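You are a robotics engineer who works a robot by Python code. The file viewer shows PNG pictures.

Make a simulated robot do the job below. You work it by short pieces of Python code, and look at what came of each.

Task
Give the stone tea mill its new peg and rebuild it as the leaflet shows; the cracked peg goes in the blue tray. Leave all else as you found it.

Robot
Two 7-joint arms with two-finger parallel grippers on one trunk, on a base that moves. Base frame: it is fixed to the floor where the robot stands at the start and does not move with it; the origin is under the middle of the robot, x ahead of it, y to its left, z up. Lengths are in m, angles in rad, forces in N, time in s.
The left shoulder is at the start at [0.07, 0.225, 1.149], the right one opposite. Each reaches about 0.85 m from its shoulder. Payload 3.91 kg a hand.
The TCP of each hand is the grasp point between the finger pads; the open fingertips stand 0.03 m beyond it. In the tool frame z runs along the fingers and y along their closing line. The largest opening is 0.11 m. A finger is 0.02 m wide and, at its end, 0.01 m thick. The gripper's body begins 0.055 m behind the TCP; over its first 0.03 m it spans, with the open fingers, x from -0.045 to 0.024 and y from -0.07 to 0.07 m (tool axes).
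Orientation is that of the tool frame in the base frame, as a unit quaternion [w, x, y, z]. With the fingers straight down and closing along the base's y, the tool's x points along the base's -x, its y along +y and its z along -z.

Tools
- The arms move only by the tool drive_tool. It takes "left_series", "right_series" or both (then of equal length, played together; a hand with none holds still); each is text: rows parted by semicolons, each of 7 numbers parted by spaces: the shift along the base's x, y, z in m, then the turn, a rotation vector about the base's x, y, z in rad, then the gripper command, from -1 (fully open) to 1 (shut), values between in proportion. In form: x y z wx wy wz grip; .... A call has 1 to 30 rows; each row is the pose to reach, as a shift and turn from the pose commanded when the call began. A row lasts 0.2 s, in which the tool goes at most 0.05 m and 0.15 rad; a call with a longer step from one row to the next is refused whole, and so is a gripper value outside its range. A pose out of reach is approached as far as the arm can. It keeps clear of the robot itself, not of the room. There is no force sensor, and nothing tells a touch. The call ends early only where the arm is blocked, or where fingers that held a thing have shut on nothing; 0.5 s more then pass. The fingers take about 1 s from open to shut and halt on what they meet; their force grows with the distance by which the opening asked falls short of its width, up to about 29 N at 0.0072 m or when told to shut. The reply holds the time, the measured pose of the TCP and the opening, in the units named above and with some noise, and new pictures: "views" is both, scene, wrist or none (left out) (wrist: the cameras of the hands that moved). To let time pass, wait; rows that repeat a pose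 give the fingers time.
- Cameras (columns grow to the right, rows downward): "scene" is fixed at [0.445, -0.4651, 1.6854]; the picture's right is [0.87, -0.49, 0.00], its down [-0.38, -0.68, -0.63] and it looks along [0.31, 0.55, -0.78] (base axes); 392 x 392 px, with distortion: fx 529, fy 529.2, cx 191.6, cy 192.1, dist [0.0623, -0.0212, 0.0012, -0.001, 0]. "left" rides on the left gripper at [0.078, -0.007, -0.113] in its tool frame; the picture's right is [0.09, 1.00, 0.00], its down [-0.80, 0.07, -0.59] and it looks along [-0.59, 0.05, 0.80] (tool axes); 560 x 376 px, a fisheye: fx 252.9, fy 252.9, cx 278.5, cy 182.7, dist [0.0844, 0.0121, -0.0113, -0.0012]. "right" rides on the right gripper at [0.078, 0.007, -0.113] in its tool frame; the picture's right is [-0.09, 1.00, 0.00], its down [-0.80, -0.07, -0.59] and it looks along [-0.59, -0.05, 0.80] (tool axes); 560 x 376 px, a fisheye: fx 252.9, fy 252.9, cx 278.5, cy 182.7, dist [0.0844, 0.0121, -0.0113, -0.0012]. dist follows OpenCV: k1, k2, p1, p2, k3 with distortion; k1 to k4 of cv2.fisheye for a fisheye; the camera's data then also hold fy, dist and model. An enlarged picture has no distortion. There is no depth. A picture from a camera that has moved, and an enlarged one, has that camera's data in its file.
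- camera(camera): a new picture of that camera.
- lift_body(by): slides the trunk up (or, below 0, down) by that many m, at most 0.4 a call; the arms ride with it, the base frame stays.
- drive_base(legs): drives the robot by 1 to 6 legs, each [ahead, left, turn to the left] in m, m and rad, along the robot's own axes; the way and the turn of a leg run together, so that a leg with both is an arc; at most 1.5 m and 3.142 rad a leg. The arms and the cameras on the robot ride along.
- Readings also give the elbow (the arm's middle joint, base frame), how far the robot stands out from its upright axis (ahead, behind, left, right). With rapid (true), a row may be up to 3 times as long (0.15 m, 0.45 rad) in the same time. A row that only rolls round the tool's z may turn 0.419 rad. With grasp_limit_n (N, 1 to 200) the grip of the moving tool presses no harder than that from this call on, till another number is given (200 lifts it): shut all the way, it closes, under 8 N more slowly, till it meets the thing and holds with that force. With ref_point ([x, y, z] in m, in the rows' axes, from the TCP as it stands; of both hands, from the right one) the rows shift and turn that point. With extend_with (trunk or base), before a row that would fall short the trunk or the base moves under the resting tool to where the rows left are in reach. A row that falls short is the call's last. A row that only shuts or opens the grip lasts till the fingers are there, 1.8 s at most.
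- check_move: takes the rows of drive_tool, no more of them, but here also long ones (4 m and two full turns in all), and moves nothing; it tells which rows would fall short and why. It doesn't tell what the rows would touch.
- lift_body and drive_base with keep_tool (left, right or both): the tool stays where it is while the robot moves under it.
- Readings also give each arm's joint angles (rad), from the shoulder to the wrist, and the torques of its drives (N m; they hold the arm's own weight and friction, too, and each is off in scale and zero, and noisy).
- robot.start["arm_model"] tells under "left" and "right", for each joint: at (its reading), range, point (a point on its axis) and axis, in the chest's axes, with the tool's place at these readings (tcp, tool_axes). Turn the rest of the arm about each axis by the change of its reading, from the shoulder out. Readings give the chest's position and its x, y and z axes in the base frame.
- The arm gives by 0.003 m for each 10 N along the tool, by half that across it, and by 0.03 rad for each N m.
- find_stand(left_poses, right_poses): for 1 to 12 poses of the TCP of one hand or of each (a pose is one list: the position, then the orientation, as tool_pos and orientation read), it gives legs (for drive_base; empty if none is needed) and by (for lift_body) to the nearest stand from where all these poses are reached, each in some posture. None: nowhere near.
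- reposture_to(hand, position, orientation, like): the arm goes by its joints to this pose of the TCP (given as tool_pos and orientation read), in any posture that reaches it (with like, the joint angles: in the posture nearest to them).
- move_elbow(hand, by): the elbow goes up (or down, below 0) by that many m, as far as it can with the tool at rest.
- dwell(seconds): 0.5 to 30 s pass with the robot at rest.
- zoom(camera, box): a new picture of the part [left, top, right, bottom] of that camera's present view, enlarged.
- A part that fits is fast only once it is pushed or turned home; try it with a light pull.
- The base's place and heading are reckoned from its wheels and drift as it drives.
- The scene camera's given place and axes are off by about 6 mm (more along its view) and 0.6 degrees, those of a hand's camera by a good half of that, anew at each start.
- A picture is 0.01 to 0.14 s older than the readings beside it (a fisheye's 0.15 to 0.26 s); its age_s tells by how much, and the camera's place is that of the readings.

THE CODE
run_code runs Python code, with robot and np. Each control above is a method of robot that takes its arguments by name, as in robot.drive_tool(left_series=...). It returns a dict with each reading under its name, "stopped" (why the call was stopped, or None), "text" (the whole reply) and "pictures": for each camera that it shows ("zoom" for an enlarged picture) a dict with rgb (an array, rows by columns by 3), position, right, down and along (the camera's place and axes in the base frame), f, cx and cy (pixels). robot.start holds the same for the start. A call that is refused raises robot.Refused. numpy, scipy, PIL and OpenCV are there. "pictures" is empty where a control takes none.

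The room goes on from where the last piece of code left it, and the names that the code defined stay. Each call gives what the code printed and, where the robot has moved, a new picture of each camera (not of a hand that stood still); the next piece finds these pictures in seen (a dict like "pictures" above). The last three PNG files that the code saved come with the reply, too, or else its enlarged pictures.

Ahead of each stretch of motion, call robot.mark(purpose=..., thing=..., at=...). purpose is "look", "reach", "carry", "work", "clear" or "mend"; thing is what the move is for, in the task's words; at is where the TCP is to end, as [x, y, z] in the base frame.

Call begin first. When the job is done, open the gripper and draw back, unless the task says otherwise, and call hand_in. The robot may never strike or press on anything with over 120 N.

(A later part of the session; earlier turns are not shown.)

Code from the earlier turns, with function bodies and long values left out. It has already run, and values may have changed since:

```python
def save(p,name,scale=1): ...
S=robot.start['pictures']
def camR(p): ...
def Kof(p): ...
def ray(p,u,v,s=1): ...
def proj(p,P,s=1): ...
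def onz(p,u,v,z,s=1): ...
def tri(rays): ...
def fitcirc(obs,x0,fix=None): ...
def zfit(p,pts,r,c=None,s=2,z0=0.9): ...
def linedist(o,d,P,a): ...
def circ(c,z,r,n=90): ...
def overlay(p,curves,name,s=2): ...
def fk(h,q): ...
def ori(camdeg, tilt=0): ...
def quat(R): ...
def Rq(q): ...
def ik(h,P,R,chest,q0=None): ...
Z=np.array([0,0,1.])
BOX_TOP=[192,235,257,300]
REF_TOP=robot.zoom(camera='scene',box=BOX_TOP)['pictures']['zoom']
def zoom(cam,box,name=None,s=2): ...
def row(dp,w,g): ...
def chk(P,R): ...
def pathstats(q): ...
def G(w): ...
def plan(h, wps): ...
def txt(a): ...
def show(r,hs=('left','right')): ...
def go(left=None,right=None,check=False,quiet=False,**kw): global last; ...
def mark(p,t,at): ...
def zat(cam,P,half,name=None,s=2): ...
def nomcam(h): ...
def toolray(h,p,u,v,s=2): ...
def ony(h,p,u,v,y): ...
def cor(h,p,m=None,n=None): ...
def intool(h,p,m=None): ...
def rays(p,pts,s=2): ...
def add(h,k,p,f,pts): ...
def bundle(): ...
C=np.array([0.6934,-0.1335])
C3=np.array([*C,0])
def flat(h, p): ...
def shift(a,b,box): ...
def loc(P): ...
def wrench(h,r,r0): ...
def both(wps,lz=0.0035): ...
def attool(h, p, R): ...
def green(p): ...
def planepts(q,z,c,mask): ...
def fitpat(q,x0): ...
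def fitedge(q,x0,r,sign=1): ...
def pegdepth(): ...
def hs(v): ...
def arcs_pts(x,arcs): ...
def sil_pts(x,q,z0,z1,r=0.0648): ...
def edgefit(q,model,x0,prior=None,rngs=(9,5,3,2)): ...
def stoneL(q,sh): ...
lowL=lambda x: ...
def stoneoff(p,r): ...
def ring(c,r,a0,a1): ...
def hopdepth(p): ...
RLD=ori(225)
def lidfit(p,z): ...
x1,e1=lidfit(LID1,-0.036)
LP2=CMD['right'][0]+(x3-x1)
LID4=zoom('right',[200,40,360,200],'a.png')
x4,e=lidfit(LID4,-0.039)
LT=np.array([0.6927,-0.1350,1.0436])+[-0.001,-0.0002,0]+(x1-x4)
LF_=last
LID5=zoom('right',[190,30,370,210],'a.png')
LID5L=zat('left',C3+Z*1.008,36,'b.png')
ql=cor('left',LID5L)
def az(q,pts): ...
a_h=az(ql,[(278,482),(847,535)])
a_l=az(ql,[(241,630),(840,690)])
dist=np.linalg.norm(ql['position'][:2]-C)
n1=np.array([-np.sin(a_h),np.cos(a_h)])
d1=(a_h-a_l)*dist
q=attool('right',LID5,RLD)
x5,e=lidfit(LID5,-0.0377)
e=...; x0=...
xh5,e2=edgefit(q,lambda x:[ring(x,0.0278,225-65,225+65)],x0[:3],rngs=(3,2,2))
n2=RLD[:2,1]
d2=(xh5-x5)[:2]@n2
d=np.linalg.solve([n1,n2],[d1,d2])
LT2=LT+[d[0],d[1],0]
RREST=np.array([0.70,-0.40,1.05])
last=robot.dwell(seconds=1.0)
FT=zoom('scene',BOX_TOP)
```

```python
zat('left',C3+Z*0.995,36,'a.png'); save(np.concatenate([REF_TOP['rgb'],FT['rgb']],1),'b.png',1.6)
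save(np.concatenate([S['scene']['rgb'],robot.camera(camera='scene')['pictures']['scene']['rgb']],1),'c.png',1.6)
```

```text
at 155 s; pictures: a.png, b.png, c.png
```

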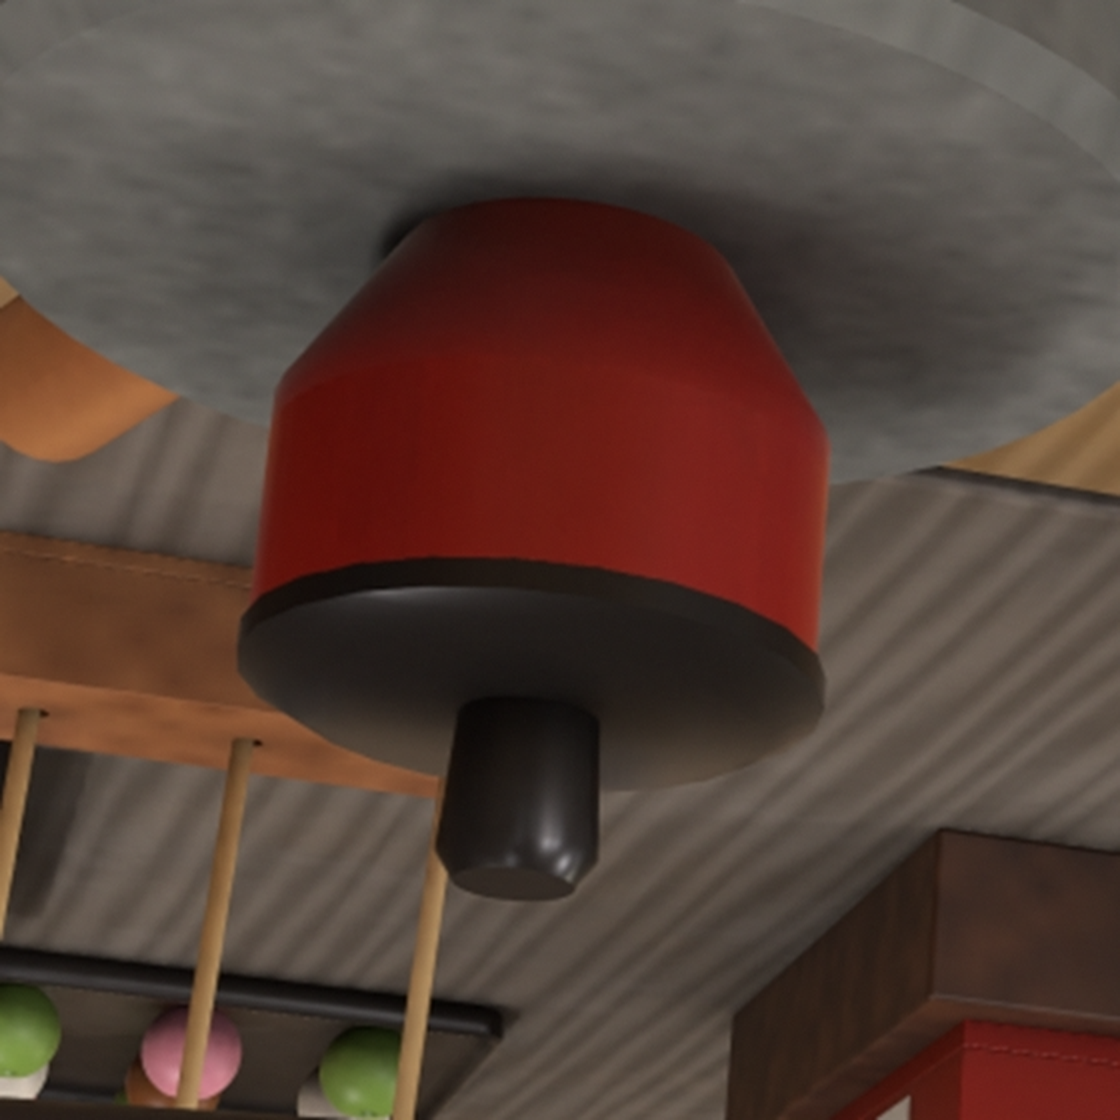

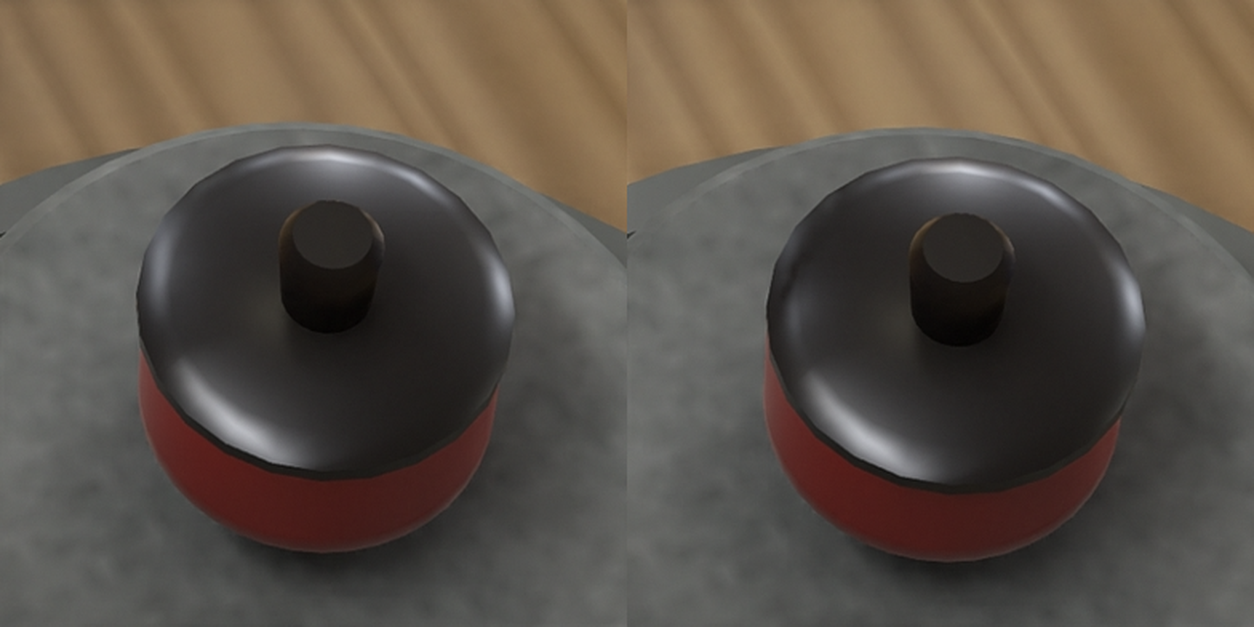

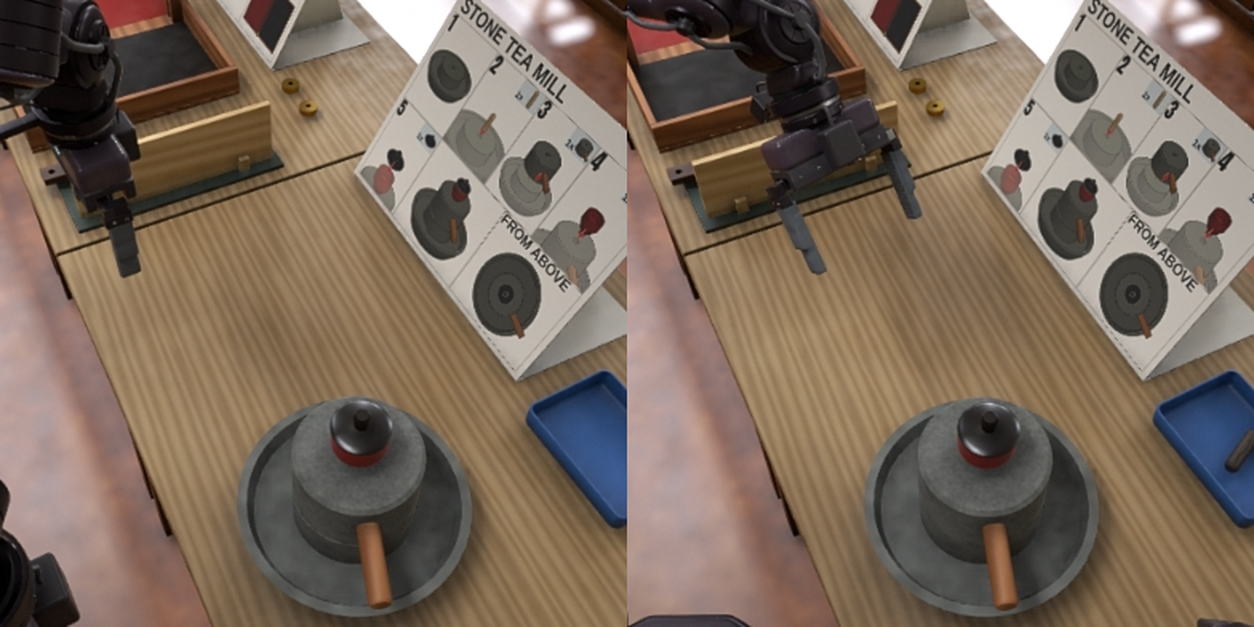

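Request:
hand_in()

```text
Handed in.
```

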